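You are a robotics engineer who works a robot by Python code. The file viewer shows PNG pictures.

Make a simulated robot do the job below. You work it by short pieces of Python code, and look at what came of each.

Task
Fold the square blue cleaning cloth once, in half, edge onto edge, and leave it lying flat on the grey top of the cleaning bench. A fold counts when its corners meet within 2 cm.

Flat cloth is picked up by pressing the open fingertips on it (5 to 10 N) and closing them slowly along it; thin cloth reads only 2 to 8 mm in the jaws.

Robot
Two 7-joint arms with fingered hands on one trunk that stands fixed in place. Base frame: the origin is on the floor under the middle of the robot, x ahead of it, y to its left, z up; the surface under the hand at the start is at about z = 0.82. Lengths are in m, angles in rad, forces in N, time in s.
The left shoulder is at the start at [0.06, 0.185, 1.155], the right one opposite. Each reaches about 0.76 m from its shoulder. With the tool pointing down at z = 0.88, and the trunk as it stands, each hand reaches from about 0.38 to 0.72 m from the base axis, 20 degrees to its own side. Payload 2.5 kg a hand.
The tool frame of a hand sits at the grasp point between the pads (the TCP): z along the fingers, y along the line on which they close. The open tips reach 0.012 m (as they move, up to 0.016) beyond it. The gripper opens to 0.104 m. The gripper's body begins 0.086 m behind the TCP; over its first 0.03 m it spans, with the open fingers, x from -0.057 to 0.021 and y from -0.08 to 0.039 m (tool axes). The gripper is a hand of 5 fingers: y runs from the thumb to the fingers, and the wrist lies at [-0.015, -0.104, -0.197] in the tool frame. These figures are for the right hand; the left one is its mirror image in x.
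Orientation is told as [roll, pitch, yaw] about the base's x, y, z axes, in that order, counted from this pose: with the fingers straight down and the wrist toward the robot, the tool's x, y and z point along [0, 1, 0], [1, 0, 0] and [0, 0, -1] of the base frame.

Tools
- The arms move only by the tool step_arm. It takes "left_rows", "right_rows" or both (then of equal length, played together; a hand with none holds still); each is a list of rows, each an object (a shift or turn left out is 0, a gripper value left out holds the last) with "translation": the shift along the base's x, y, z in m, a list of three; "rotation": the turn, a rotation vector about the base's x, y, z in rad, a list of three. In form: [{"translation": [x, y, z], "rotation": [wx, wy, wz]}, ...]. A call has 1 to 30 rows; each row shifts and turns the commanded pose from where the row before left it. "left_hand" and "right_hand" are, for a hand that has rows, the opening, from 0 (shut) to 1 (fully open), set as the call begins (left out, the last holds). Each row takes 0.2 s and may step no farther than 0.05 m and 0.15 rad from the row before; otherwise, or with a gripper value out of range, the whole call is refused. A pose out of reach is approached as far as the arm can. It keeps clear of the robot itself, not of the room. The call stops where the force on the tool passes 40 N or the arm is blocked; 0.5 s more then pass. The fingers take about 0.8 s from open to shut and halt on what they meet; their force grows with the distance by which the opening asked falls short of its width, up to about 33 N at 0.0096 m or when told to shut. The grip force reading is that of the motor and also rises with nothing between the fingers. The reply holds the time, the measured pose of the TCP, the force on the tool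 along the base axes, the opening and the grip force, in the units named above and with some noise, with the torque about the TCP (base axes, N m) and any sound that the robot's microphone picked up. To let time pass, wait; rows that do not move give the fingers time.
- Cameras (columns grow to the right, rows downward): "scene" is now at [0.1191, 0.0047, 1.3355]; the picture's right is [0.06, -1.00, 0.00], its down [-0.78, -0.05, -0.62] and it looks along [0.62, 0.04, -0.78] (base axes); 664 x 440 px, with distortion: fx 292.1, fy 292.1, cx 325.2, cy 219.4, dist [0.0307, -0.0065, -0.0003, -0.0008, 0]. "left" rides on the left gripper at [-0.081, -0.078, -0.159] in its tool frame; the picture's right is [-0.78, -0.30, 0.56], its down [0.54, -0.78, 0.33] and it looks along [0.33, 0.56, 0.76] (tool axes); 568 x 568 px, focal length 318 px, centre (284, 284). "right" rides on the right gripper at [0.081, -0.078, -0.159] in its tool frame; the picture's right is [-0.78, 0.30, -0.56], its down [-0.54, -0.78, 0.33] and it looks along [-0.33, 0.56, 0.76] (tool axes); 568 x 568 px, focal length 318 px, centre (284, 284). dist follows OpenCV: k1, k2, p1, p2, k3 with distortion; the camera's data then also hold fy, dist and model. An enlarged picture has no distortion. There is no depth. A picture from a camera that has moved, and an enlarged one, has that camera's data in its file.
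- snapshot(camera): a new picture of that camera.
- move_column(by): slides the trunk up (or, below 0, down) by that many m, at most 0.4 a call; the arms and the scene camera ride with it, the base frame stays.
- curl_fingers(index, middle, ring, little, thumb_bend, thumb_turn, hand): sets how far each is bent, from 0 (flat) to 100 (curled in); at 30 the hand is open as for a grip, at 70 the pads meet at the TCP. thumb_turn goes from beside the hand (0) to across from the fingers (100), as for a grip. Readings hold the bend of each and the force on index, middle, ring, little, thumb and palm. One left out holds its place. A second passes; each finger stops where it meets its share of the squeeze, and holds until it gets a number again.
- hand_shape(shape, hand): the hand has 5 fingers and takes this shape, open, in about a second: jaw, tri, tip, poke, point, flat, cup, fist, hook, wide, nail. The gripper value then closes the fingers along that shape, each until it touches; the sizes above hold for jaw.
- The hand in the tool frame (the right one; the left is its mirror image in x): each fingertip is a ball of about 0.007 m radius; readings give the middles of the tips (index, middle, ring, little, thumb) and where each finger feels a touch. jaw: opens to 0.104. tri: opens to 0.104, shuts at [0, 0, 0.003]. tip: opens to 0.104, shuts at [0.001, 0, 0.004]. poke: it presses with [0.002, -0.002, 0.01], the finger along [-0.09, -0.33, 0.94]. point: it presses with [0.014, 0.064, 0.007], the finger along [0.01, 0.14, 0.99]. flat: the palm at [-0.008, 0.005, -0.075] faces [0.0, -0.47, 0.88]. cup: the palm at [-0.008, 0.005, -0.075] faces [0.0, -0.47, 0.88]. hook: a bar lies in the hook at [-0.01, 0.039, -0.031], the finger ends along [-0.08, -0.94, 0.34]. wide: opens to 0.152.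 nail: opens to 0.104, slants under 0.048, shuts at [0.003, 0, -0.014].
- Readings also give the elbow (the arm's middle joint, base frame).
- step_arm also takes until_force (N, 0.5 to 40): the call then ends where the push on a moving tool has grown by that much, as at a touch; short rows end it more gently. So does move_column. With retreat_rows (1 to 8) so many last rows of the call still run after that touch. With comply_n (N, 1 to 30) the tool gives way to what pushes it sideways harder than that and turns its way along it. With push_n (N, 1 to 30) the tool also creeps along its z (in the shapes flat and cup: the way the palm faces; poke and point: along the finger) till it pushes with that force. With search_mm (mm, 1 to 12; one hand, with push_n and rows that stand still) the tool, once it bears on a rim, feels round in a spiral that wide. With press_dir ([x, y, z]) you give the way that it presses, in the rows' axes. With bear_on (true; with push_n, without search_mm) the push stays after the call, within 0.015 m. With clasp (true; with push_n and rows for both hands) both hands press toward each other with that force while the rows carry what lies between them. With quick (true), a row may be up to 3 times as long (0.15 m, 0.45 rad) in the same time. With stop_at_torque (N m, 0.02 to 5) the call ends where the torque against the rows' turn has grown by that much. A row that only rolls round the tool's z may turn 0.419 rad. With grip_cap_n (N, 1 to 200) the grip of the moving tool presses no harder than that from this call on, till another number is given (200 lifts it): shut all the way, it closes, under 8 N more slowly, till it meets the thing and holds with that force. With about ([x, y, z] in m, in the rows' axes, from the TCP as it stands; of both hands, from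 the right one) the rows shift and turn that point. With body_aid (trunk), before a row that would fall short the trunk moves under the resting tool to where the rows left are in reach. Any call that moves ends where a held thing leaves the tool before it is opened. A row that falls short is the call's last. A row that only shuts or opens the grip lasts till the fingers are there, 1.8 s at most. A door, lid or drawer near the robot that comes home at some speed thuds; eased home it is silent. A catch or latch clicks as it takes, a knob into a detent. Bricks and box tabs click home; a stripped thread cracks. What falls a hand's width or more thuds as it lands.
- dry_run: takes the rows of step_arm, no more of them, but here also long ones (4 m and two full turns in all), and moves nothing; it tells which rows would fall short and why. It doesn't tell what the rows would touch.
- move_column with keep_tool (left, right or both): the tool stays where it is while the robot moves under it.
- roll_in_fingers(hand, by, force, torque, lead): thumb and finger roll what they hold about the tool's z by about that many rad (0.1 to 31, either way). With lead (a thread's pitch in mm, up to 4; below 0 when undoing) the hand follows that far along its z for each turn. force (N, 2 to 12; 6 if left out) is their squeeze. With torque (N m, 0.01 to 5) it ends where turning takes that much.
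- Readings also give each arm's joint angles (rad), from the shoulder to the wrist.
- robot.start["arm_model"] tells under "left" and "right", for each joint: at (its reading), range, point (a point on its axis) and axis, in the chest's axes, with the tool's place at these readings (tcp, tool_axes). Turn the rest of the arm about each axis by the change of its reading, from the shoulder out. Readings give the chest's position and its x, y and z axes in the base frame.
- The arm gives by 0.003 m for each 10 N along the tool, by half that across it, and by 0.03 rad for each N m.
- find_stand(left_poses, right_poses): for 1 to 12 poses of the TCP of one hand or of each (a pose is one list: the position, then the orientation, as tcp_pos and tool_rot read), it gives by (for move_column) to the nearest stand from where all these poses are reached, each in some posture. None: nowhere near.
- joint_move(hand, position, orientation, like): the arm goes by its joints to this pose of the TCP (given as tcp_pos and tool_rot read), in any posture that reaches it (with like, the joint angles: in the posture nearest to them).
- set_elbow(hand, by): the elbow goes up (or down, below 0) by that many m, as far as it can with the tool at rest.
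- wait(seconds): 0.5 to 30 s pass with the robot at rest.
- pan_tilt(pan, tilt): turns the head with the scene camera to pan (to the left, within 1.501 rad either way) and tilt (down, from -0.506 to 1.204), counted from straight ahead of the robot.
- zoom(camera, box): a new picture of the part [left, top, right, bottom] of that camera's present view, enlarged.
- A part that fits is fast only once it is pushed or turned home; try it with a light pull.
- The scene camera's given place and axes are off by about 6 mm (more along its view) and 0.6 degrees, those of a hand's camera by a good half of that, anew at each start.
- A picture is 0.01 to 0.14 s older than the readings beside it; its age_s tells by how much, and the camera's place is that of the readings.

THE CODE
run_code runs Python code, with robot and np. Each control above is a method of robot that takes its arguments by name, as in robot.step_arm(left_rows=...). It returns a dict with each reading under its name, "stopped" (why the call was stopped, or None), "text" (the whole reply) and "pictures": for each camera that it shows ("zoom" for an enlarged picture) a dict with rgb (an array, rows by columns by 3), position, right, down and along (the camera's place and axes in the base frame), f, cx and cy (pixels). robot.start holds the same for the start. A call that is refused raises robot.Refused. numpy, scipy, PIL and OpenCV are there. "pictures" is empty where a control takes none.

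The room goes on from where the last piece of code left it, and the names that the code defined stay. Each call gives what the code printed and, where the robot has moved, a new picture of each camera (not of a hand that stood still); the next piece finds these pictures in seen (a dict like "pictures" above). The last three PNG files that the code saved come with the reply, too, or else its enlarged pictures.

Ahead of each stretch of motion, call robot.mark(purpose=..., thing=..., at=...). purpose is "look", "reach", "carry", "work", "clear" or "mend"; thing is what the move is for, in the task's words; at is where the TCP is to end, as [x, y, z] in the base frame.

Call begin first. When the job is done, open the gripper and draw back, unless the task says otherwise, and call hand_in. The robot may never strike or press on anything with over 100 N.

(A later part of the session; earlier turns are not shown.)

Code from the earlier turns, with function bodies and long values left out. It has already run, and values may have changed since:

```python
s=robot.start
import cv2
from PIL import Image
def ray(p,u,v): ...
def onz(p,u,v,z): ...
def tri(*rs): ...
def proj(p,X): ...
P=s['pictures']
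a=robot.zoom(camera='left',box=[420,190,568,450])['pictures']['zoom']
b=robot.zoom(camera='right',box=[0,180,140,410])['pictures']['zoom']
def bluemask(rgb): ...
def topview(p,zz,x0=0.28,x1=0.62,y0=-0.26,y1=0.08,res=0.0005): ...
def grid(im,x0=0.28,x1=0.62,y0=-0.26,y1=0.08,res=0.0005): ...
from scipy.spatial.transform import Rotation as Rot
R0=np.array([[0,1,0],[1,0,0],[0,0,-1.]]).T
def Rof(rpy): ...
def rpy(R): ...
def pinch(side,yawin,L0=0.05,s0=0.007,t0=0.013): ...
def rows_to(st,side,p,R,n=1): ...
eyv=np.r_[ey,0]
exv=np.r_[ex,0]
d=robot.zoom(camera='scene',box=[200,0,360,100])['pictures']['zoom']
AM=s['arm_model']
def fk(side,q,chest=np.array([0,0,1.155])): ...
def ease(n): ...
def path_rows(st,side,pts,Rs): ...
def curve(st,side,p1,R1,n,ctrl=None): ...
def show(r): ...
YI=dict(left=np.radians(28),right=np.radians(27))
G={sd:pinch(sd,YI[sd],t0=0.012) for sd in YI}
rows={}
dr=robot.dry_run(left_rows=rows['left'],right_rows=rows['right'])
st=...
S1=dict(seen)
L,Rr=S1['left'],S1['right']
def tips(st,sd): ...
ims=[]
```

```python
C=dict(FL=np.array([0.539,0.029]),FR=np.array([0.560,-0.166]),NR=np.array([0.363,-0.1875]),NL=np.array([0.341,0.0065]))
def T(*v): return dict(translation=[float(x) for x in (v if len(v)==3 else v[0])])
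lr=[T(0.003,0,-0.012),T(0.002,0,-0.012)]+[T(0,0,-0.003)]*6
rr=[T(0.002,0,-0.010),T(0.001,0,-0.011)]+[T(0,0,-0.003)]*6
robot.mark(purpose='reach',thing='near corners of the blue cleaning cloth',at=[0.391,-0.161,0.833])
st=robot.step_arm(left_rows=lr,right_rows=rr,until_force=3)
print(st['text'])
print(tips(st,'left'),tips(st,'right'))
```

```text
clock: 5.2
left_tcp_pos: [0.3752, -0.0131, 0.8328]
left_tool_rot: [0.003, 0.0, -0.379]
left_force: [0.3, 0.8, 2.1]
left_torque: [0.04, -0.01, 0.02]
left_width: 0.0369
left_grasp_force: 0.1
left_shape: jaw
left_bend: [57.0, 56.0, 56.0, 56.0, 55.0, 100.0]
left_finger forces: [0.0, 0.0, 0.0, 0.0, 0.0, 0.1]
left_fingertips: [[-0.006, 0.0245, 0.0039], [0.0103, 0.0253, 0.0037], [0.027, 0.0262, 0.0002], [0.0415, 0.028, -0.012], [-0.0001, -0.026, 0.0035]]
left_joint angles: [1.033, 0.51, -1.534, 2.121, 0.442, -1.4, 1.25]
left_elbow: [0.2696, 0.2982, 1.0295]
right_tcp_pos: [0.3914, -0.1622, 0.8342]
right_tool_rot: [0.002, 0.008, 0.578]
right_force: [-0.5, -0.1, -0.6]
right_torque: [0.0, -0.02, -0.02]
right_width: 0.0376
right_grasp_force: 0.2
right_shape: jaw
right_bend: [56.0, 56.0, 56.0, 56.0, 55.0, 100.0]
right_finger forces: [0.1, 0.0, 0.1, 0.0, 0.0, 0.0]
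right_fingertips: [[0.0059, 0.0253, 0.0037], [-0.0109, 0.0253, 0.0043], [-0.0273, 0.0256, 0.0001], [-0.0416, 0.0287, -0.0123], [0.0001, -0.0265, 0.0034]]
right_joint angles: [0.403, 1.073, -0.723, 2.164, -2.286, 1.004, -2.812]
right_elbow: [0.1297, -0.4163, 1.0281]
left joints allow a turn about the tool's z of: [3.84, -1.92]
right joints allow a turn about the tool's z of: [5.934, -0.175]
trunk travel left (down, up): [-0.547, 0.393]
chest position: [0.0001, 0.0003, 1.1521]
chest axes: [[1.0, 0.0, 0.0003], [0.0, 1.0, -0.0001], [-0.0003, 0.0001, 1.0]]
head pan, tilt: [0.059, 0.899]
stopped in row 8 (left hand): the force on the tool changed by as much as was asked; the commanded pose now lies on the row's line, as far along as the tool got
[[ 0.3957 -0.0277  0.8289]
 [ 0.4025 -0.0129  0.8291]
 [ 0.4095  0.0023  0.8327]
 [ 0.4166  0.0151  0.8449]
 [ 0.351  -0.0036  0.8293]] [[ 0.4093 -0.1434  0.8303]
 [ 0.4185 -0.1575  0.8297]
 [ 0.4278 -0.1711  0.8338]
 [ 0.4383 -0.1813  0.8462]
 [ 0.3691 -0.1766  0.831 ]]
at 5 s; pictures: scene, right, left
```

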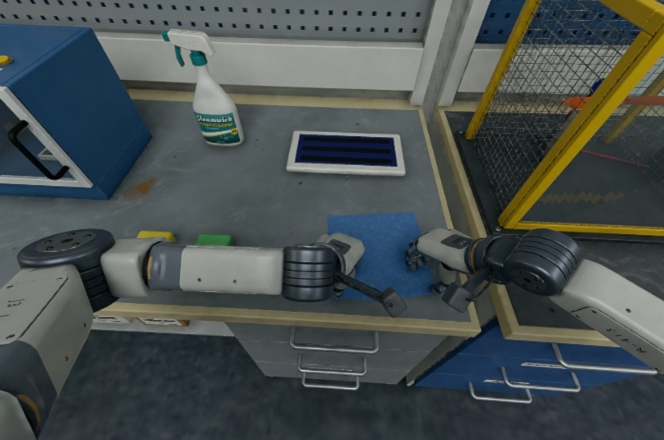

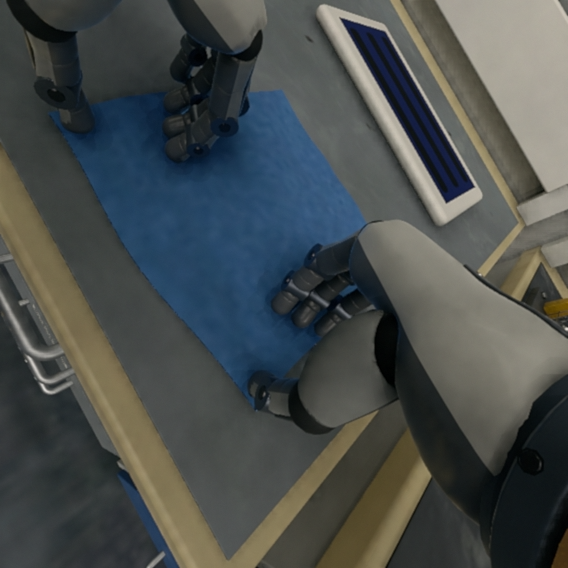

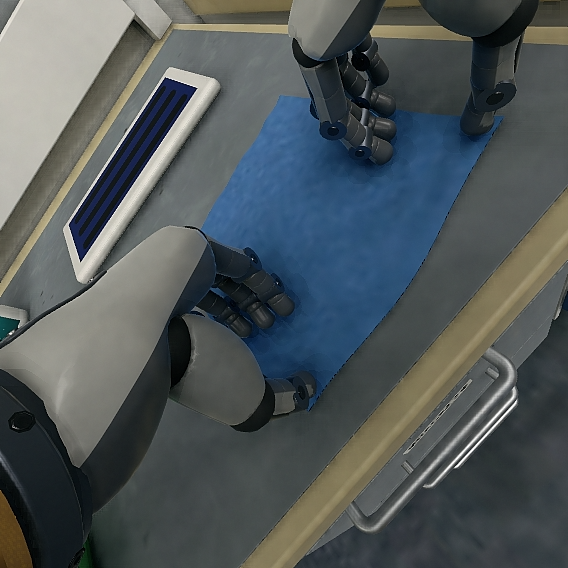

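```python
robot.mark(purpose='work',thing='pinch up the near corners of the blue cleaning cloth',at=[0.395,-0.158,0.832])
st=robot.step_arm(left_rows=[T(0,0,0)]*4,right_rows=[T(0,0,0)]*4,push_n=7)
print(st['text'])
```

```text
clock: 6.5
left_tcp_pos: [0.3749, -0.0135, 0.8333]
left_tool_rot: [0.003, -0.002, -0.377]
left_force: [-1.5, 0.6, 7.6]
left_mean force: [-0.95, 0.66, 6.49]
left_torque: [0.06, 0.1, 0.08]
left_width: 0.0315
left_grasp_force: 0.1
left_shape: jaw
left_bend: [56.0, 56.0, 56.0, 56.0, 59.0, 100.0]
left_finger forces: [0.0, 0.0, 0.0, 0.0, 0.0, 0.1]
left_fingertips: [[-0.0064, 0.0258, 0.0047], [0.0103, 0.0253, 0.0037], [0.027, 0.0262, 0.0002], [0.0415, 0.028, -0.012], [0.0001, -0.0263, 0.004]]
left_joint angles: [1.031, 0.508, -1.532, 2.119, 0.443, -1.4, 1.248]
left_elbow: [0.2696, 0.2982, 1.0295]
right_tcp_pos: [0.3925, -0.1621, 0.8327]
right_tool_rot: [-0.001, -0.002, 0.575]
right_force: [-1.9, 0.7, 9.6]
right_mean force: [-0.54, -0.38, 6.8]
right_torque: [-0.1, 0.21, 0.01]
right_width: 0.0344
right_grasp_force: 0.1
right_shape: jaw
right_bend: [56.0, 56.0, 56.0, 56.0, 57.0, 100.0]
right_finger forces: [0.0, 0.1, 0.0, 0.0, 0.0, 0.0]
right_fingertips: [[0.0059, 0.0253, 0.0037], [-0.0115, 0.0263, 0.0043], [-0.0273, 0.0256, 0.0001], [-0.0416, 0.0287, -0.0123], [0.0001, -0.0265, 0.0034]]
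right_joint angles: [0.4, 1.073, -0.724, 2.161, -2.295, 0.993, -2.812]
right_elbow: [0.1318, -0.4148, 1.0304]
left joints allow a turn about the tool's z of: [3.84, -1.92]
right joints allow a turn about the tool's z of: [1.396, -0.175]
trunk travel left (down, up): [-0.547, 0.393]
chest position: [-0.0007, 0.0002, 1.1527]
chest axes: [[1.0, 0.0, 0.0013], [0.0, 1.0, -0.0003], [-0.0013, 0.0003, 1.0]]
head pan, tilt: [0.059, 0.899]
at 7 s; pictures: scene, right, left
```

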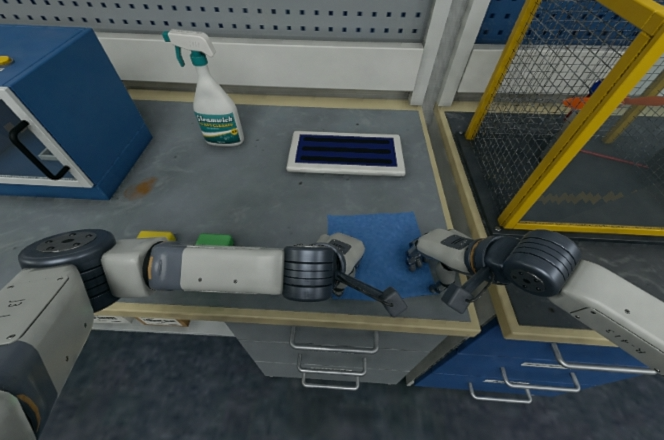

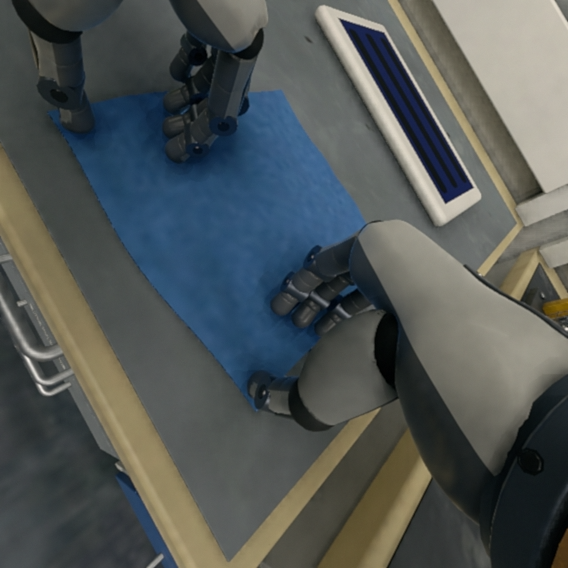

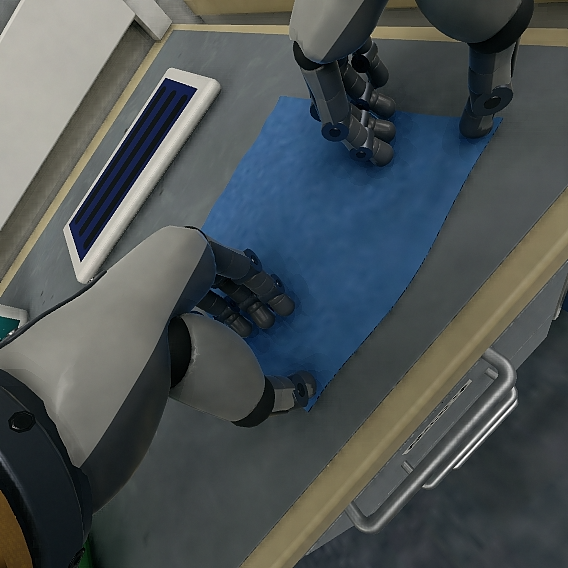

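```python
for g in (0.26,0.17,0.08,0.0):
    dl=-eyv*0.0006+exv*0.0006; dr_=eyv*0.0006+exv*0.0006
    st=robot.step_arm(left_rows=[T(dl)]*2,right_rows=[T(dr_)]*2,left_hand=g,right_hand=g,push_n=7)
    print(g,st['stopped'],st['clock'],[(st[sd+'_width'],st[sd+'_force'],st[sd+'_grasp_force'],st[sd+'_tcp_pos']) for sd in ('left','right')])
print(st['text'])
zl=robot.zoom(camera='left',box=[200,250,400,450])['pictures']['zoom']
zr=robot.zoom(camera='right',box=[168,250,368,450])['pictures']['zoom']
```

```text
0.26 None 7.6 [(0.0178, [0.3, 1.9, 5.2], 4.0, [0.377, -0.014, 0.8297]), (0.0169, [0.2, -0.1, 5.3], 3.4, [0.3925, -0.1604, 0.8301])]
0.17 None 8.6 [(0.0151, [0.6, -1.0, 8.2], 0.1, [0.3796, -0.0163, 0.8322]), (0.0151, [1.8, 0.4, 9.7], 0.2, [0.3947, -0.1587, 0.8315])]
0.08 None 9.9 [(0.0065, [1.0, 1.1, 7.1], 4.5, [0.3803, -0.0155, 0.8317]), (0.0072, [-1.6, 0.4, 4.3], 4.5, [0.3938, -0.1578, 0.8301])]
0.0 stopped in row 2 (right hand): the held thing left the tool; the commanded pose is now the measured one 11.5 [(0.0007, [-0.7, 0.5, 2.6], 33.2, [0.3828, -0.0164, 0.8312]), (0.0001, [0.4, 0.3, 4.5], 0.0, [0.3973, -0.158, 0.8318])]
clock: 11.5
left_tcp_pos: [0.3828, -0.0164, 0.8312]
left_tool_rot: [0.002, -0.01, -0.378]
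left_force: [-0.7, 0.5, 2.6]
left_torque: [-0.04, 0.03, -0.01]
left_width: 0.0007
left_grasp_force: 33.2
left_shape: jaw
left_bend: [71.0, 72.0, 71.0, 71.0, 76.0, 100.0]
left_finger forces: [0.0, 0.0, 0.0, 0.0, 0.1, 0.0]
left_fingertips: [[-0.0053, 0.0049, 0.0036], [0.01, 0.0026, 0.0007], [0.0267, 0.0021, 0.0009], [0.0424, 0.0046, -0.0124], [0.0018, 0.0053, -0.0024]]
left_joint angles: [1.03, 0.497, -1.527, 2.091, 0.435, -1.381, 1.239]
left_elbow: [0.2711, 0.2972, 1.0286]
right_tcp_pos: [0.3973, -0.158, 0.8318]
right_tool_rot: [-0.006, -0.012, 0.576]
right_force: [0.4, 0.3, 4.5]
right_torque: [0.03, -0.03, 0.01]
right_width: 0.0001
right_grasp_force: 0.0
right_shape: jaw
right_bend: [69.0, 71.0, 71.0, 72.0, 70.0, 100.0]
right_finger forces: [0.0, 0.0, 0.0, 0.0, 0.0, 0.0]
right_fingertips: [[0.0058, 0.006, 0.0042], [-0.0123, 0.0023, 0.004], [-0.0274, 0.0001, 0.0009], [-0.0428, 0.0023, -0.0119], [-0.0022, 0.0004, 0.0034]]
right_joint angles: [0.414, 1.047, -0.731, 2.15, -2.313, 1.002, -2.808]
right_elbow: [0.1295, -0.4136, 1.0211]
left joints allow a turn about the tool's z of: [3.84, -1.92]
right joints allow a turn about the tool's z of: [1.396, -0.175]
trunk travel left (down, up): [-0.547, 0.393]
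chest position: [-0.0002, 0.0002, 1.1522]
chest axes: [[1.0, 0.0, 0.0005], [0.0, 1.0, -0.0001], [-0.0005, 0.0001, 1.0]]
head pan, tilt: [0.059, 0.899]
stopped in row 2 (right hand): the held thing left the tool; the commanded pose is now the measured one
at 12 s; pictures: scene, right, left, 036_zoom.png, 037_zoom.png
```

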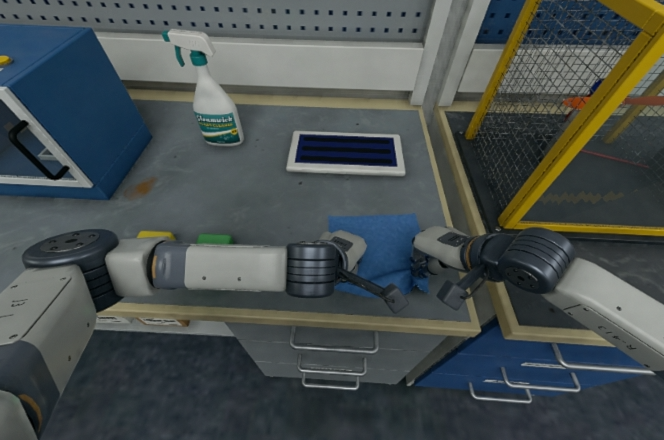

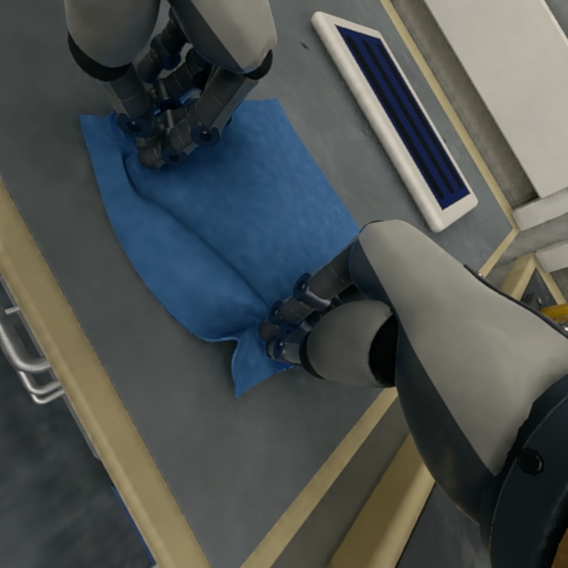

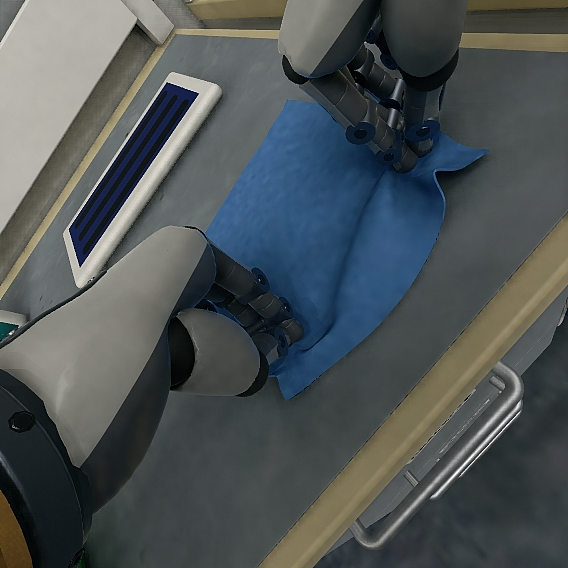

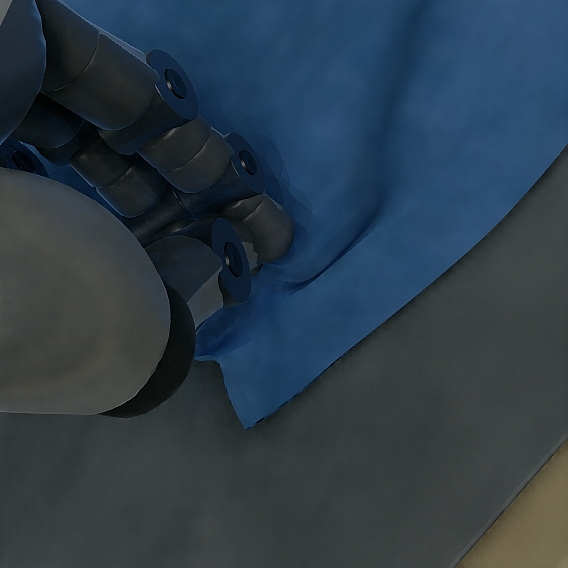

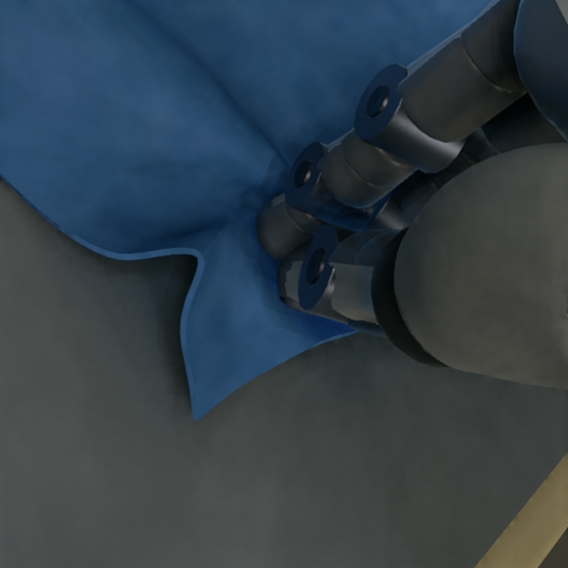

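```python
S2=dict(seen)
z1=robot.zoom(camera='right',box=[70,70,230,230])['pictures']['zoom']
z2=robot.zoom(camera='left',box=[340,70,500,230])['pictures']['zoom']
def tv(pics,st,name,zz=0.823):
    ims=[]
    for p in pics:
        im=grid(topview(p,zz))
        for sd in ('left','right'):
            for t in tips(st,sd):
                cv2.circle(im,(int((0.08-t[1])/0.0005),int((0.62-t[0])/0.0005)),14,(255,0,0),1)
        ims.append(im)
    Image.fromarray(np.hstack(ims)).save(name)
tv([S2['left'],S2['right']],st,'top2.png')
Image.fromarray(np.hstack([z1['rgb'],z2['rgb']])).save('z.png')
```

```text
at 12 s; pictures: top2.png, z.png
```

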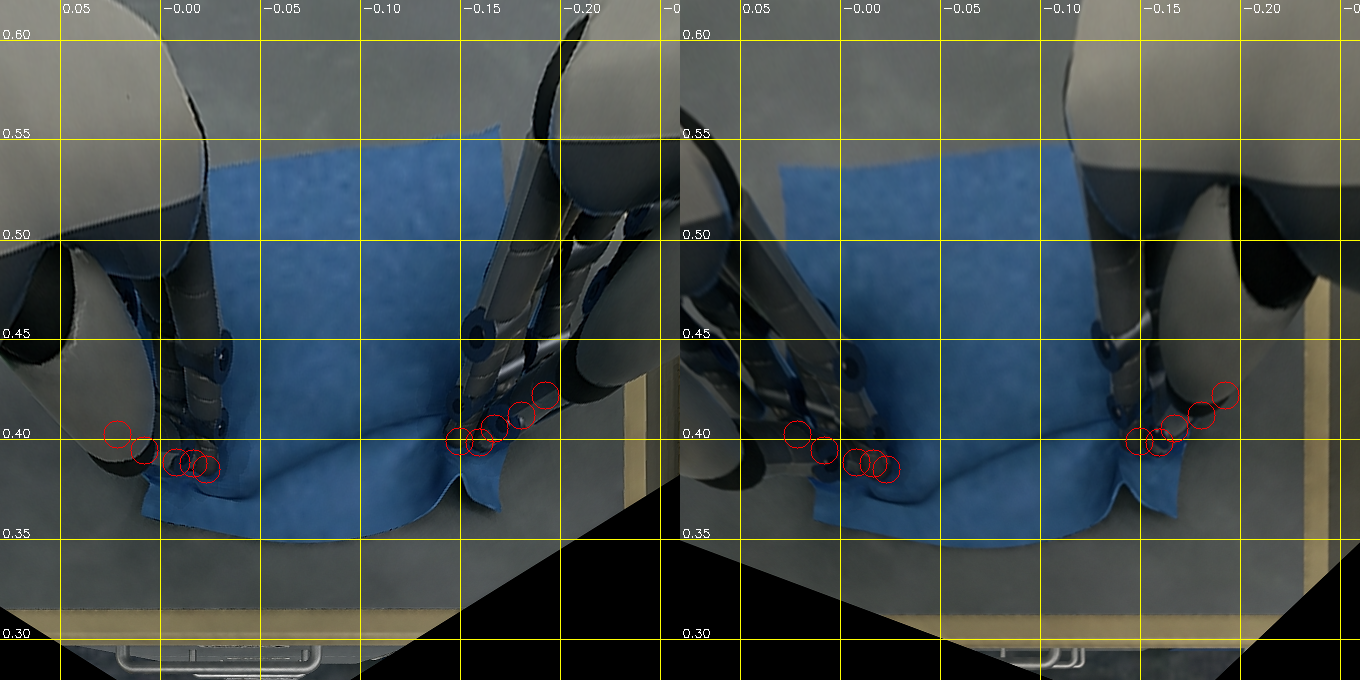

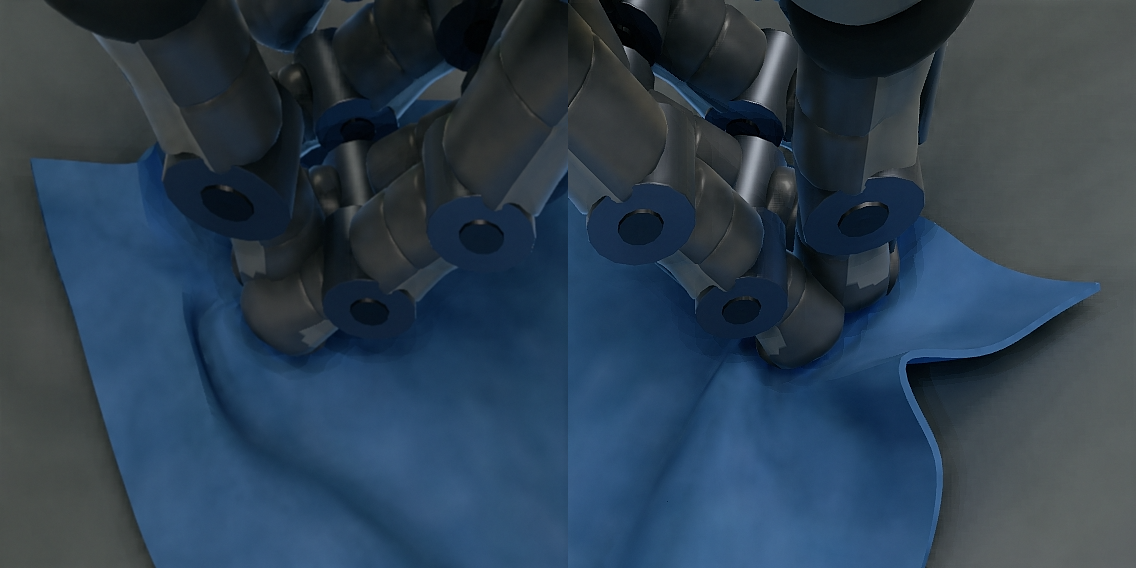

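```python
robot.mark(purpose='work',thing='lift the near corners of the blue cleaning cloth',at=[0.399,-0.158,0.852])
st=robot.step_arm(left_rows=[T(0,0,0.006),T(0.001,0,0.008),T(0.001,0,0.006)],right_rows=[T(0,0,0.006),T(0.001,0,0.008),T(0.001,0,0.006)])
show(st)
z1=robot.zoom(camera='right',box=[40,40,260,260])['pictures']['zoom']
z2=robot.zoom(camera='left',box=[308,40,528,260])['pictures']['zoom']
```

```text
stopped None
clock 12.8
left
   tcp_pos=[0.3843, -0.0176, 0.8514]
   tool_rot=[0.002, -0.009, -0.378]
   force=[-0.8, 0.8, -0.1]
   width=0.0007
   grasp_force=33.3
   finger forces=[0.0, 0.1, 0.1, 0.0, 0.0, 0.1]
   fingertips=[[-0.0053, 0.0049, 0.0036], [0.011, 0.0037, 0.0008], [0.027, 0.0035, 0.0012], [0.0424, 0.0046, -0.0124], [0.0018, 0.0053, -0.0024]]
   joint angles=[1.065, 0.497, -1.491, 2.122, 0.492, -1.424, 1.225]
   elbow=[0.2754, 0.2947, 1.036]
right
   tcp_pos=[0.3989, -0.1575, 0.8494]
   tool_rot=[-0.007, -0.009, 0.575]
   force=[0.3, -0.4, -0.1]
   width=0.0001
   grasp_force=33.2
   finger forces=[0.0, 0.1, 0.0, 0.1, 0.0, 0.0]
   fingertips=[[0.0074, 0.0039, 0.0031], [-0.0111, 0.0026, 0.0039], [-0.0268, 0.002, 0.0008], [-0.043, 0.0036, -0.0118], [-0.0025, 0.0014, 0.0]]
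   joint angles=[0.454, 1.058, -0.716, 2.171, -2.265, 1.049, -2.806]
   elbow=[0.1378, -0.4145, 1.0307]
at 13 s; pictures: scene, right, left, 042_zoom.png, 043_zoom.png
```

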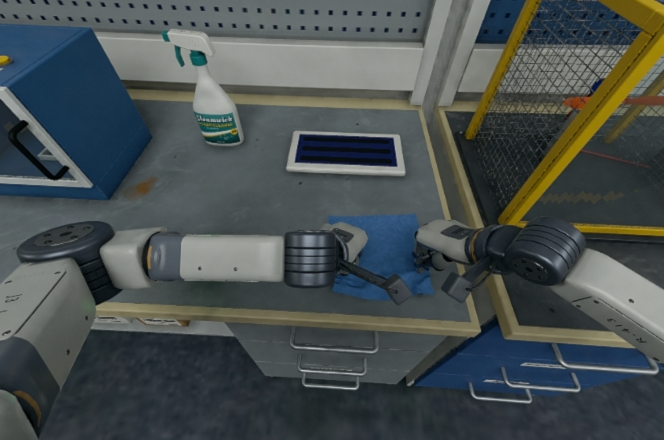

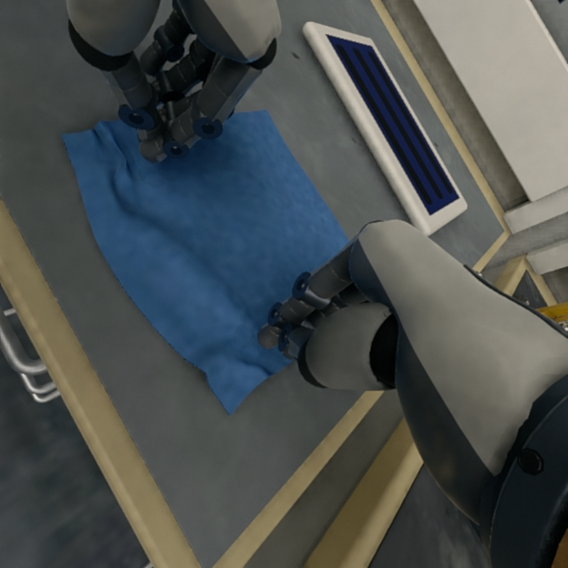

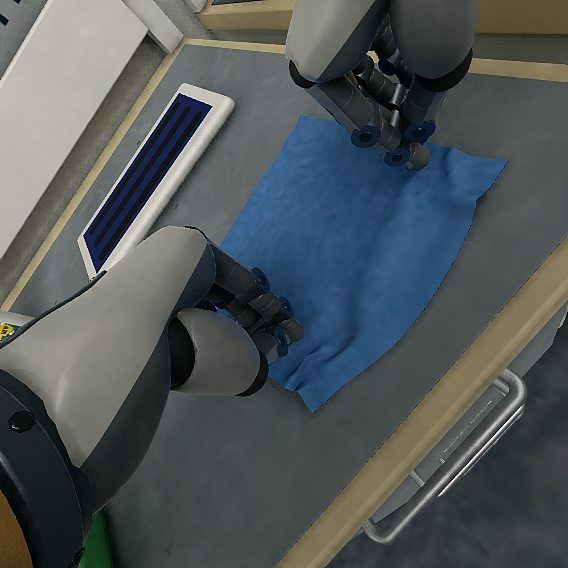

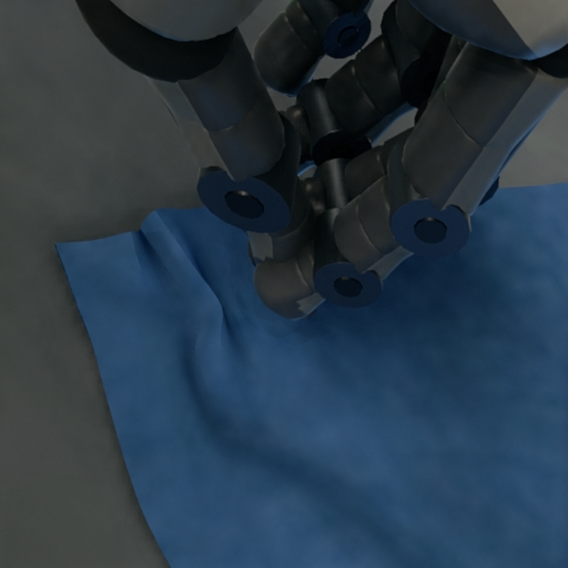

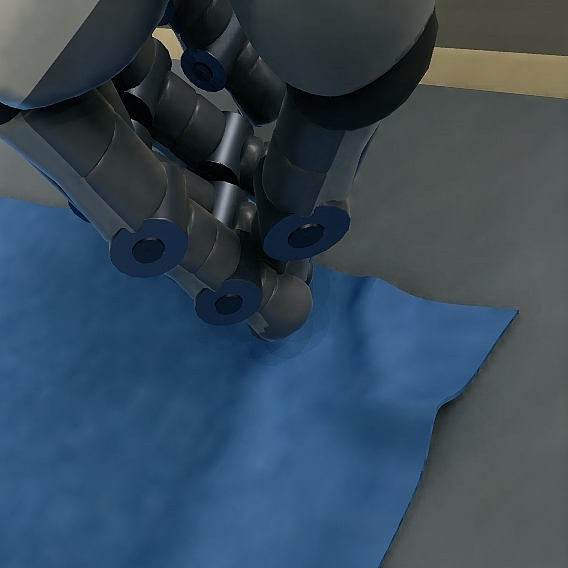

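```python
S3=dict(seen);L,Rr=S3['left'],S3['right']
print('NL',tri(ray(L,312,414),ray(Rr,62,134)),onz(L,312,414,0.823),onz(Rr,62,134,0.823))
print('NR',tri(ray(L,509,160),ray(Rr,231,415)),onz(L,509,160,0.823),onz(Rr,231,415,0.823))
tv([L,Rr],st,'top3.png')
```

```text
NL (array([0.352 , 0.0069, 0.8308]), [0.0007148345777061081, 0.0007148345777060586]) [0.3559 0.0102 0.823 ] [0.3541 0.0127 0.823 ]
NR (array([ 0.3632, -0.1796,  0.8206]), [0.0010882077132669077, 0.0010882077132667986]) [ 0.3633 -0.1782  0.823 ] [ 0.3611 -0.179   0.823 ]
at 13 s; pictures: top3.png
```

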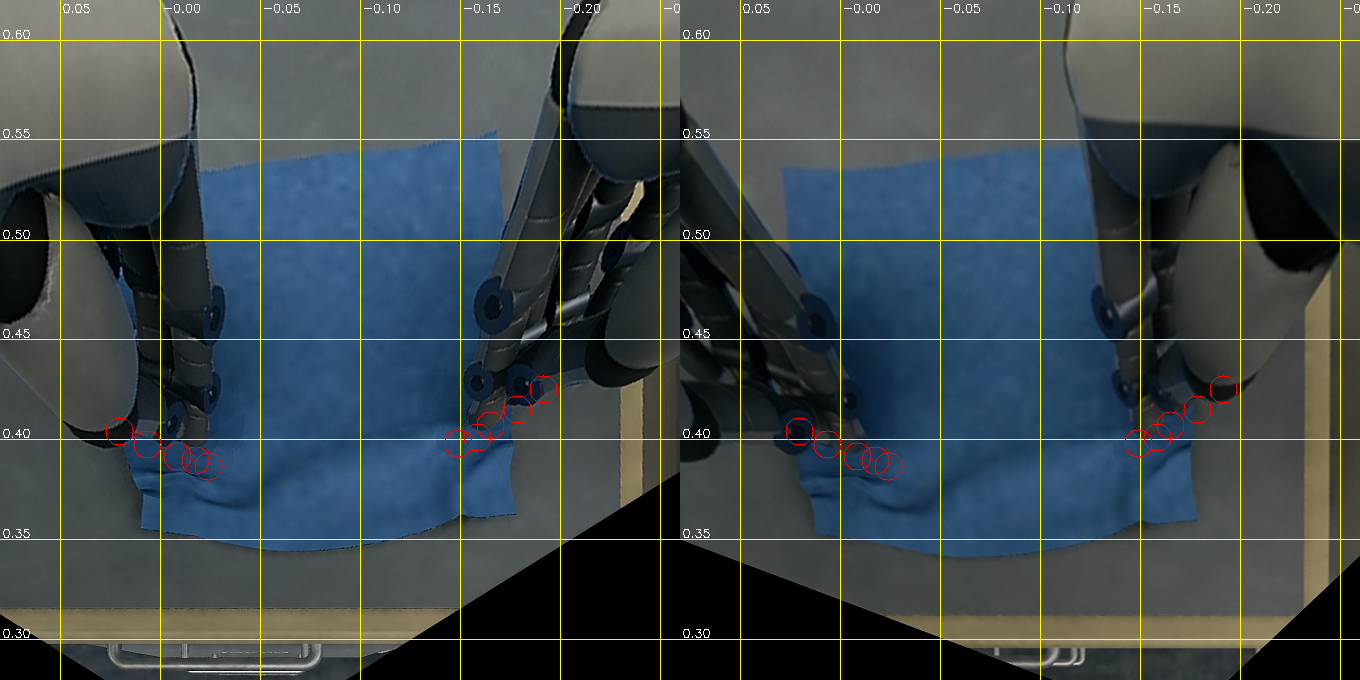

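```python
def Rh(yaw,pitch=0,roll=0): return Rot.from_euler('xyz',[roll,pitch,yaw])
YW=dict(left=np.radians(-21.7),right=np.radians(31))
TH=dict(left=np.array([0.363,-0.001]),right=np.array([0.371,-0.167]))
rows={}
for sd in YW:
    dd=np.array([np.cos(YW[sd]),np.sin(YW[sd])]);tgt=np.r_[TH[sd]+0.031*dd,0.840]
    rows[sd]=curve(st,sd,tgt,Rh(YW[sd],0.03),5,ctrl=np.r_[tgt[:2],0.856])
    print(sd,tgt)
robot.mark(purpose='mend',thing='near corners of the blue cleaning cloth, pinched anew',at=[0.398,-0.151,0.833])
st=robot.step_arm(left_rows=rows['left'],right_rows=rows['right'],left_hand=0.46,right_hand=0.46)
st=robot.step_arm(left_rows=[T(0,0,-0.002)]*2+[T(0,0,0)]*3,right_rows=[T(0,0,-0.002)]*2+[T(0,0,0)]*3,push_n=6)
print(st['text']);print(tips(st,'left'),tips(st,'right'))
```

```text
left [ 0.3918 -0.0125  0.84  ]
right [ 0.3976 -0.151   0.84  ]
clock: 16.2
left_tcp_pos: [0.3943, -0.0124, 0.8332]
left_tool_rot: [-0.002, 0.018, -0.381]
left_force: [-0.5, 0.6, 7.2]
left_mean force: [-0.32, 0.28, 5.9]
left_torque: [-0.09, -0.15, 0.03]
left_width: 0.0463
left_grasp_force: 0.1
left_shape: jaw
left_bend: [52.0, 52.0, 52.0, 52.0, 52.0, 100.0]
left_finger forces: [0.0, 0.1, 0.0, 0.0, 0.0, 0.1]
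left_fingertips: [[-0.0053, 0.0299, 0.0041], [0.0112, 0.0302, 0.0034], [0.0281, 0.0313, 0.0015], [0.0415, 0.0334, -0.0124], [0.0002, -0.032, 0.0031]]
left_joint angles: [1.04, 0.503, -1.494, 2.044, 0.501, -1.354, 1.183]
left_elbow: [0.2738, 0.2979, 1.0301]
right_tcp_pos: [0.3999, -0.1499, 0.8321]
right_tool_rot: [0.004, 0.018, 0.539]
right_force: [-0.5, -0.9, 6.5]
right_mean force: [-0.26, -1.09, 5.68]
right_torque: [0.09, -0.17, 0.0]
right_width: 0.0468
right_grasp_force: 0.1
right_shape: jaw
right_bend: [52.0, 52.0, 52.0, 52.0, 52.0, 100.0]
right_finger forces: [0.2, 0.1, 0.1, 0.0, 0.1, 0.0]
right_fingertips: [[0.0061, 0.0299, 0.0038], [-0.0107, 0.0299, 0.0041], [-0.0285, 0.03, 0.0015], [-0.043, 0.033, -0.0117], [-0.0002, -0.0318, 0.0034]]
right_joint angles: [0.45, 0.997, -0.752, 2.14, -2.339, 1.077, -2.756]
right_elbow: [0.1429, -0.4028, 1.0164]
left joints allow a turn about the tool's z of: [3.665, -2.094]
right joints allow a turn about the tool's z of: [5.76, -0.175]
trunk travel left (down, up): [-0.547, 0.393]
chest position: [-0.0005, 0.0002, 1.1524]
chest axes: [[1.0, 0.0, 0.0009], [0.0, 1.0, -0.0001], [-0.0009, 0.0001, 1.0]]
head pan, tilt: [0.059, 0.899]
[[ 0.42   -0.0284  0.8286]
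 [ 0.4264 -0.0132  0.8292]
 [ 0.4338  0.0021  0.8311]
 [ 0.4409  0.0136  0.8449]
 [ 0.3646 -0.0003  0.8307]] [[ 0.4224 -0.1293  0.8278]
 [ 0.431  -0.1438  0.8274]
 [ 0.4402 -0.159   0.8299]
 [ 0.4505 -0.1698  0.843 ]
 [ 0.3727 -0.1664  0.8293]]
at 16 s; pictures: scene, right, left
```

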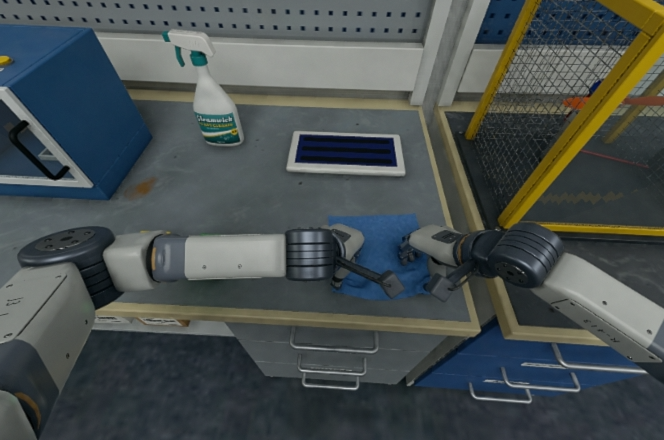

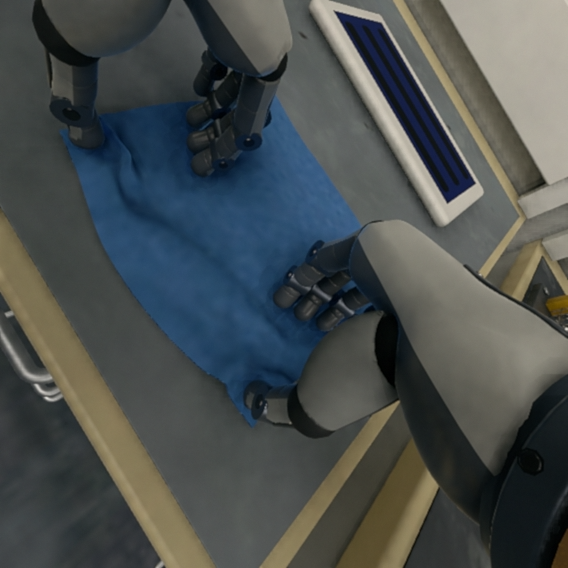

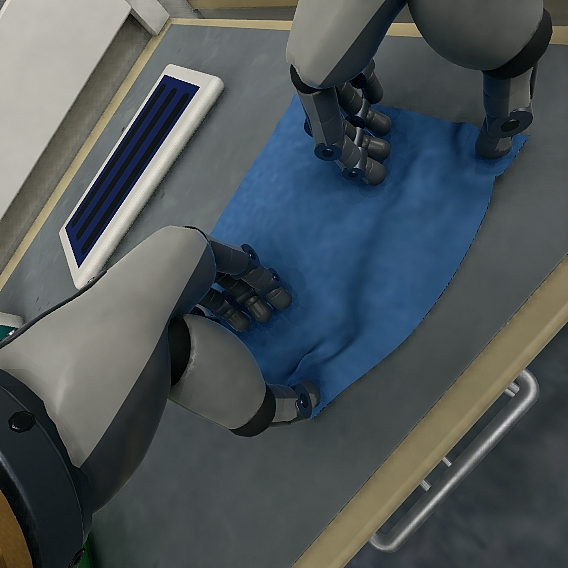

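```python
def cop(st,sd):
    F=np.array(st[sd+'_force']);t=np.array(st[sd+'_torque']);rz=-0.011
    r=np.array([(rz*F[0]-t[1])/F[2],(t[0]+rz*F[1])/F[2]])
    yaw=st[sd+'_tool_rot'][2];return float(r@[np.cos(yaw),np.sin(yaw)])
def prow(sd,dp,tr=(0,0,0)):
    y=YW[sd];return dict(translation=[float(v) for v in tr],rotation=[float(-np.sin(y)*dp),float(np.cos(y)*dp),0.0])
def brief(st):
    print(st['stopped'],st['clock'])
    for sd in ('left','right'):
        print(sd,'w',st[sd+'_width'],'gf',st[sd+'_grasp_force'],'F',st[sd+'_force'],'cop %.3f'%cop(st,sd),st[sd+'_tcp_pos'],st[sd+'_tool_rot'],st[sd+'_bend'],st[sd+'_finger forces'],'\n    ',st[sd+'_fingertips'])
robot.mark(purpose='work',thing='pinch up the near corners of the blue cleaning cloth',at=[0.400,-0.150,0.831])
st=robot.step_arm(left_rows=[prow('left',-0.008),T(0,0,0),T(0,0,0)],right_rows=[prow('right',-0.011),T(0,0,0),T(0,0,0)],left_hand=0.24,right_hand=0.24,push_n=8,grip_cap_n=7)
brief(st)
def zz():
    z1=robot.zoom(camera='right',box=[40,40,260,260])['pictures']['zoom']
    z2=robot.zoom(camera='left',box=[308,40,528,260])['pictures']['zoom']
    z3=robot.zoom(camera='left',box=[200,250,400,450])['pictures']['zoom']
    z4=robot.zoom(camera='right',box=[168,250,368,450])['pictures']['zoom']
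    Image.fromarray(np.vstack([np.hstack([z1['rgb'],z2['rgb']]),np.hstack([z3['rgb'],z4['rgb']])])).save('z.png')
zz()
```

```text
None 17.3
left w 0.032 gf 6.6 F [3.8, -2.4, 5.7] cop 0.029 [0.3954, -0.0125, 0.8328] [-0.001, 0.011, -0.38] [56.0, 59.0, 61.0, 61.0, 60.0, 100.0] [0.0, 0.0, 0.1, 0.1, 0.1, 0.0] 
     [[-0.0068, 0.0254, 0.004], [0.0109, 0.0215, 0.0033], [0.0278, 0.0193, 0.0001], [0.0426, 0.0217, -0.0121], [-0.0014, -0.0143, 0.0009]]
right w 0.0299 gf 7.0 F [2.3, 2.5, 6.8] cop 0.023 [0.4017, -0.1486, 0.8319] [-0.002, 0.006, 0.542] [62.0, 55.0, 62.0, 61.0, 61.0, 100.0] [0.1, 0.0, 0.0, 0.1, 0.0, 0.1] 
     [[0.0055, 0.019, 0.0035], [-0.0107, 0.0274, 0.0042], [-0.0279, 0.0195, -0.0003], [-0.0427, 0.0209, -0.0116], [0.0017, -0.015, 0.0008]]
at 17 s; pictures: scene, right, left, z.png
```

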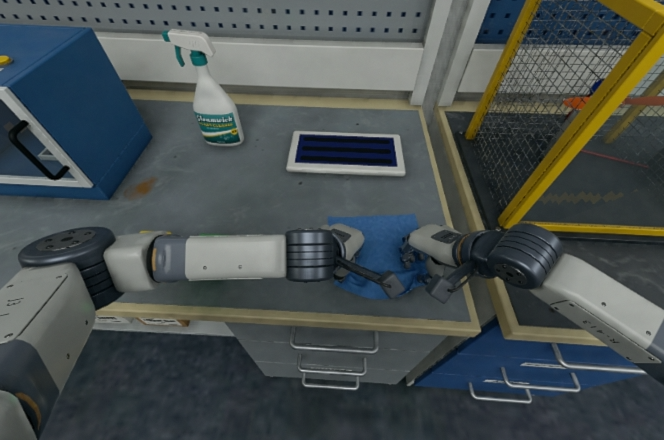

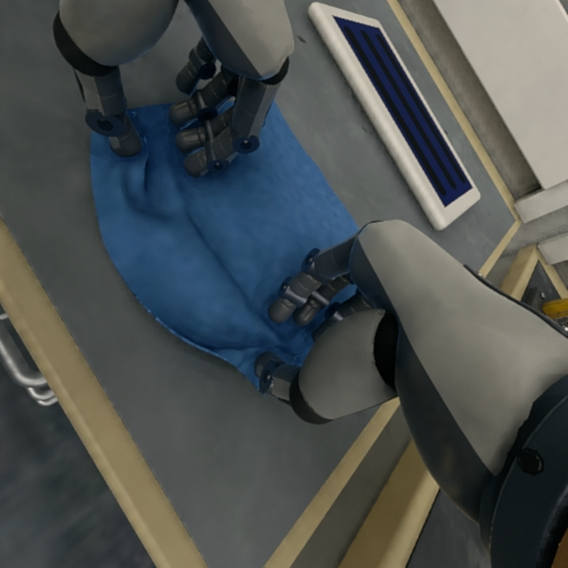

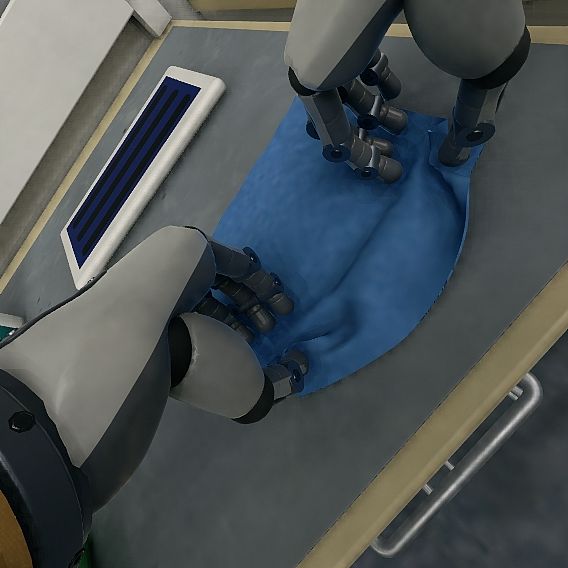

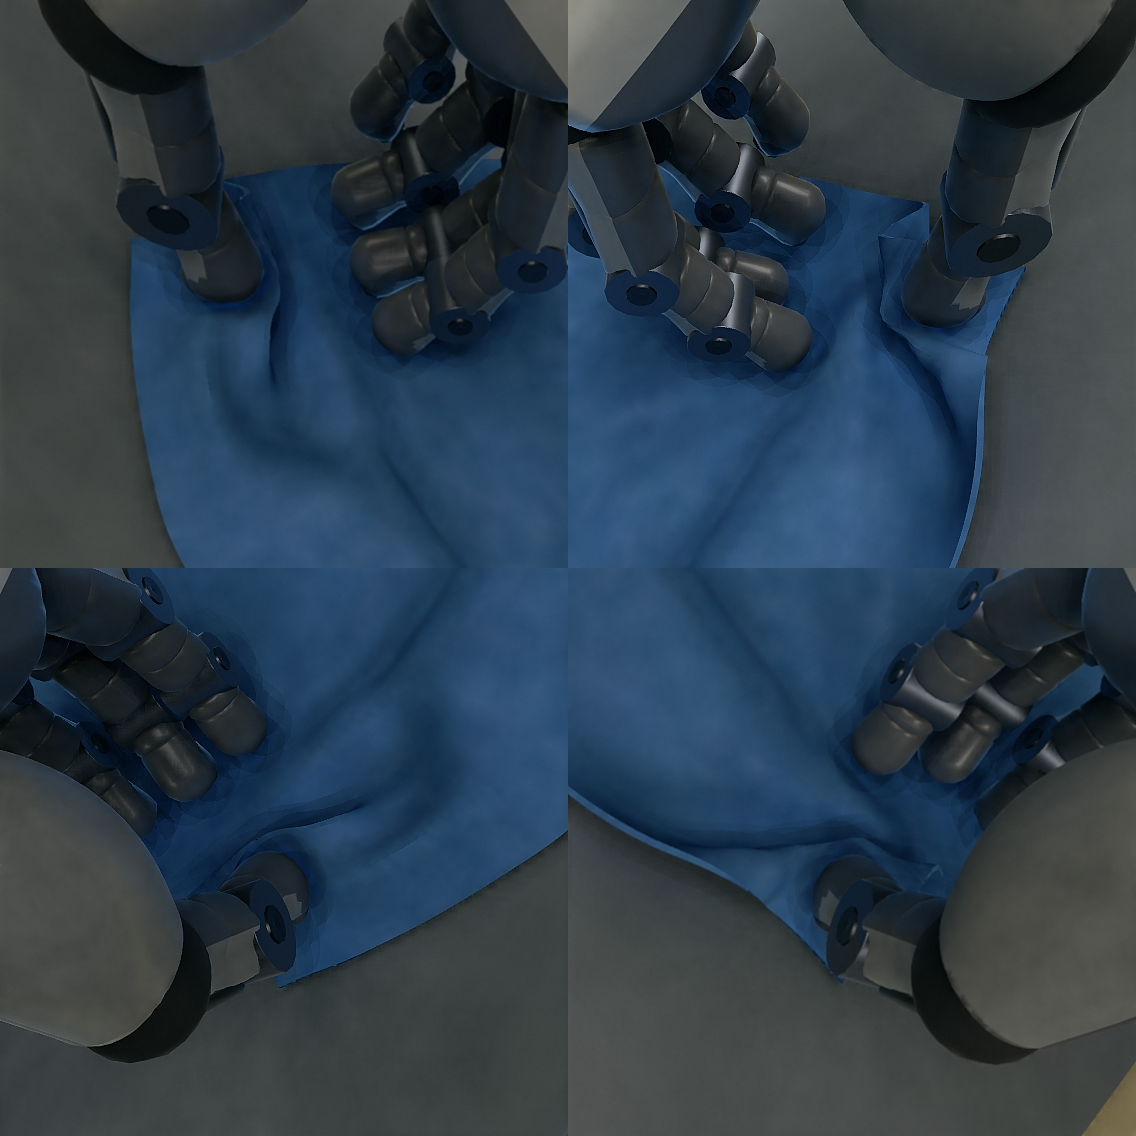

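```python
from scipy import ndimage as ndi
import matplotlib; matplotlib.use('Agg'); import matplotlib.pyplot as plt
def sweep(L,Rr,zs,box=(0.33,0.58,-0.21,0.05),res=0.0007,win=5):
    sc=[]
    for zq in zs:
        A,B=[topview(p,zq,*box,res=res).astype(np.float32)[...,1:].mean(-1) for p in (L,Rr)]
        A=ndi.gaussian_filter(A,1.2)-ndi.gaussian_filter(A,6);B=ndi.gaussian_filter(B,1.2)-ndi.gaussian_filter(B,6)
        g=lambda x:ndi.gaussian_filter(x,win)
        sc.append(g(A*B)/np.sqrt(g(A*A)*g(B*B)+1e-6))
    sc=np.array(sc);return np.array(zs)[sc.argmax(0)],sc.max(0)
def hmap(L,Rr,name,box=(0.33,0.58,-0.21,0.05),zs=np.arange(0.812,0.86,0.001)):
    H,Q=sweep(L,Rr,zs,box)
    fig,ax=plt.subplots(1,2,figsize=(15,7));ext=[box[3],box[2],box[0],box[1]]
    ax[0].imshow(topview(L,0.825,*box),extent=ext);im=ax[1].imshow(np.where(Q>0.5,H,np.nan),extent=ext,cmap='turbo');plt.colorbar(im);plt.tight_layout();plt.savefig(name,dpi=80);plt.close()
    return H,Q
S4=dict(seen)
H,Q=hmap(S4['left'],S4['right'],'h.png')
print(tips(st,'left'),tips(st,'right'))
```

```text
Traceback (most recent call last):
  File "code17", line 3, in <module>
    import matplotlib; matplotlib.use('Agg'); import matplotlib.pyplot as plt
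    ^^^^^^^^^^^^^^^^^
ModuleNotFoundError: No module named 'matplotlib'
at 17 s; pictures: none, as the robot has not moved
```

```python
from scipy import ndimage as ndi
def sweep(L,Rr,zs,box=(0.33,0.58,-0.21,0.05),res=0.0005,win=7):
    sc=[]
    for zq in zs:
        A,B=[topview(p,zq,*box,res=res).astype(np.float32)[...,1:].mean(-1) for p in (L,Rr)]
        A=ndi.gaussian_filter(A,1.8)-ndi.gaussian_filter(A,8);B=ndi.gaussian_filter(B,1.8)-ndi.gaussian_filter(B,8)
        g=lambda x:ndi.gaussian_filter(x,win)
        sc.append(g(A*B)/np.sqrt(g(A*A)*g(B*B)+1e-6))
    sc=np.array(sc);return np.array(zs)[sc.argmax(0)],sc.max(0)
def hmap(L,Rr,name,box=(0.33,0.58,-0.21,0.05),zs=np.arange(0.812,0.856,0.001)):
    H,Q=sweep(L,Rr,zs,box)
    col=cv2.applyColorMap(((H-zs[0])/(zs[-1]-zs[0])*255).astype(np.uint8),cv2.COLORMAP_TURBO)[...,::-1].copy();col[Q<0.5]=0
    for r in range(20,H.shape[0],40):
        for c_ in range(10,H.shape[1]-20,40):
            if Q[r,c_]>0.5: cv2.putText(col,'%d'%round((H[r,c_]-0.822)*1000),(c_-5,r+4),0,0.4,(255,255,255))
    Image.fromarray(np.hstack([grid(topview(L,0.825,*box),*box),col])).save(name)
    return H,Q
S4=dict(seen)
H,Q=hmap(S4['left'],S4['right'],'h.png')
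print(tips(st,'left'),tips(st,'right'))
```

```text
[[ 0.4164 -0.0282  0.8285]
 [ 0.4194 -0.0103  0.8293]
 [ 0.4236  0.0062  0.8325]
 [ 0.4315  0.019   0.8446]
 [ 0.3816 -0.0085  0.8321]] [[ 0.4151 -0.1341  0.8283]
 [ 0.4307 -0.1437  0.8276]
 [ 0.4328 -0.1624  0.8321]
 [ 0.4417 -0.1743  0.8435]
 [ 0.388  -0.1549  0.8312]]
at 17 s; pictures: h.png
```

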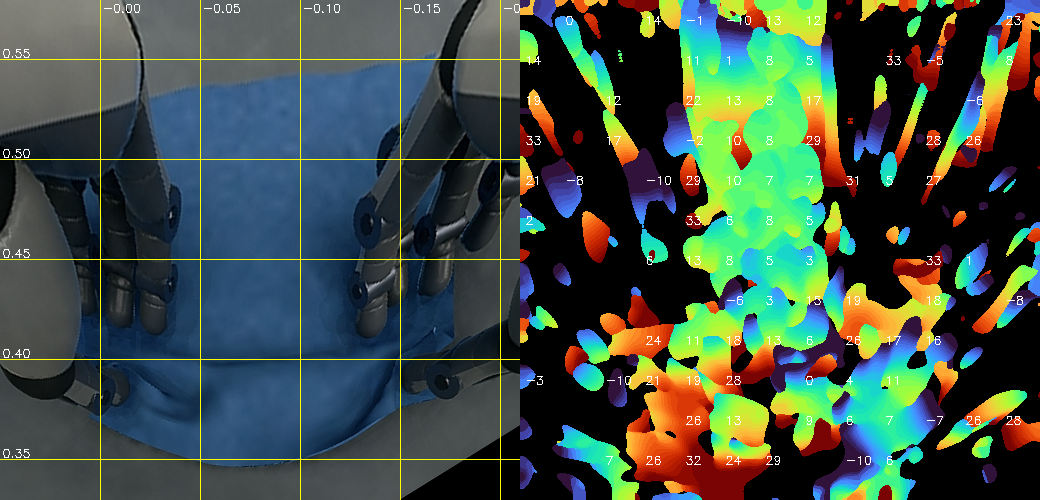

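```python
def fw(sd,dd): return np.array([np.cos(YW[sd]),np.sin(YW[sd]),0])*dd
rows={sd:[prow(sd,-0.015,fw(sd,0.003)),prow(sd,-0.015,fw(sd,0.003)),T(0,0,0)] for sd in YW}
st=robot.step_arm(left_rows=rows['left'],right_rows=rows['right'],left_hand=0.19,right_hand=0.19,push_n=5)
brief(st);zz()
```

```text
None 18.4
left w 0.0263 gf 7.1 F [2.7, -1.6, 3.6] cop 0.022 [0.4002, -0.0147, 0.8319] [-0.002, -0.022, -0.379] [61.0, 61.0, 63.0, 63.0, 61.0, 100.0] [0.0, 0.0, 0.0, 0.1, 0.1, 0.0] 
     [[-0.0058, 0.0198, 0.0041], [0.0114, 0.0199, 0.0029], [0.0277, 0.0159, -0.0001], [0.0427, 0.0185, -0.0115], [-0.0007, -0.0124, 0.0]]
right w 0.023 gf 6.9 F [2.8, 2.5, 4.8] cop 0.012 [0.4048, -0.1467, 0.832] [0.003, -0.019, 0.541] [65.0, 59.0, 65.0, 64.0, 63.0, 100.0] [0.0, 0.1, 0.1, 0.1, 0.0, 0.0] 
     [[0.0066, 0.0152, 0.0023], [-0.0109, 0.0203, 0.0041], [-0.027, 0.0143, 0.0001], [-0.0423, 0.0174, -0.0124], [0.0, -0.0114, 0.0017]]
at 18 s; pictures: scene, right, left, z.png
```

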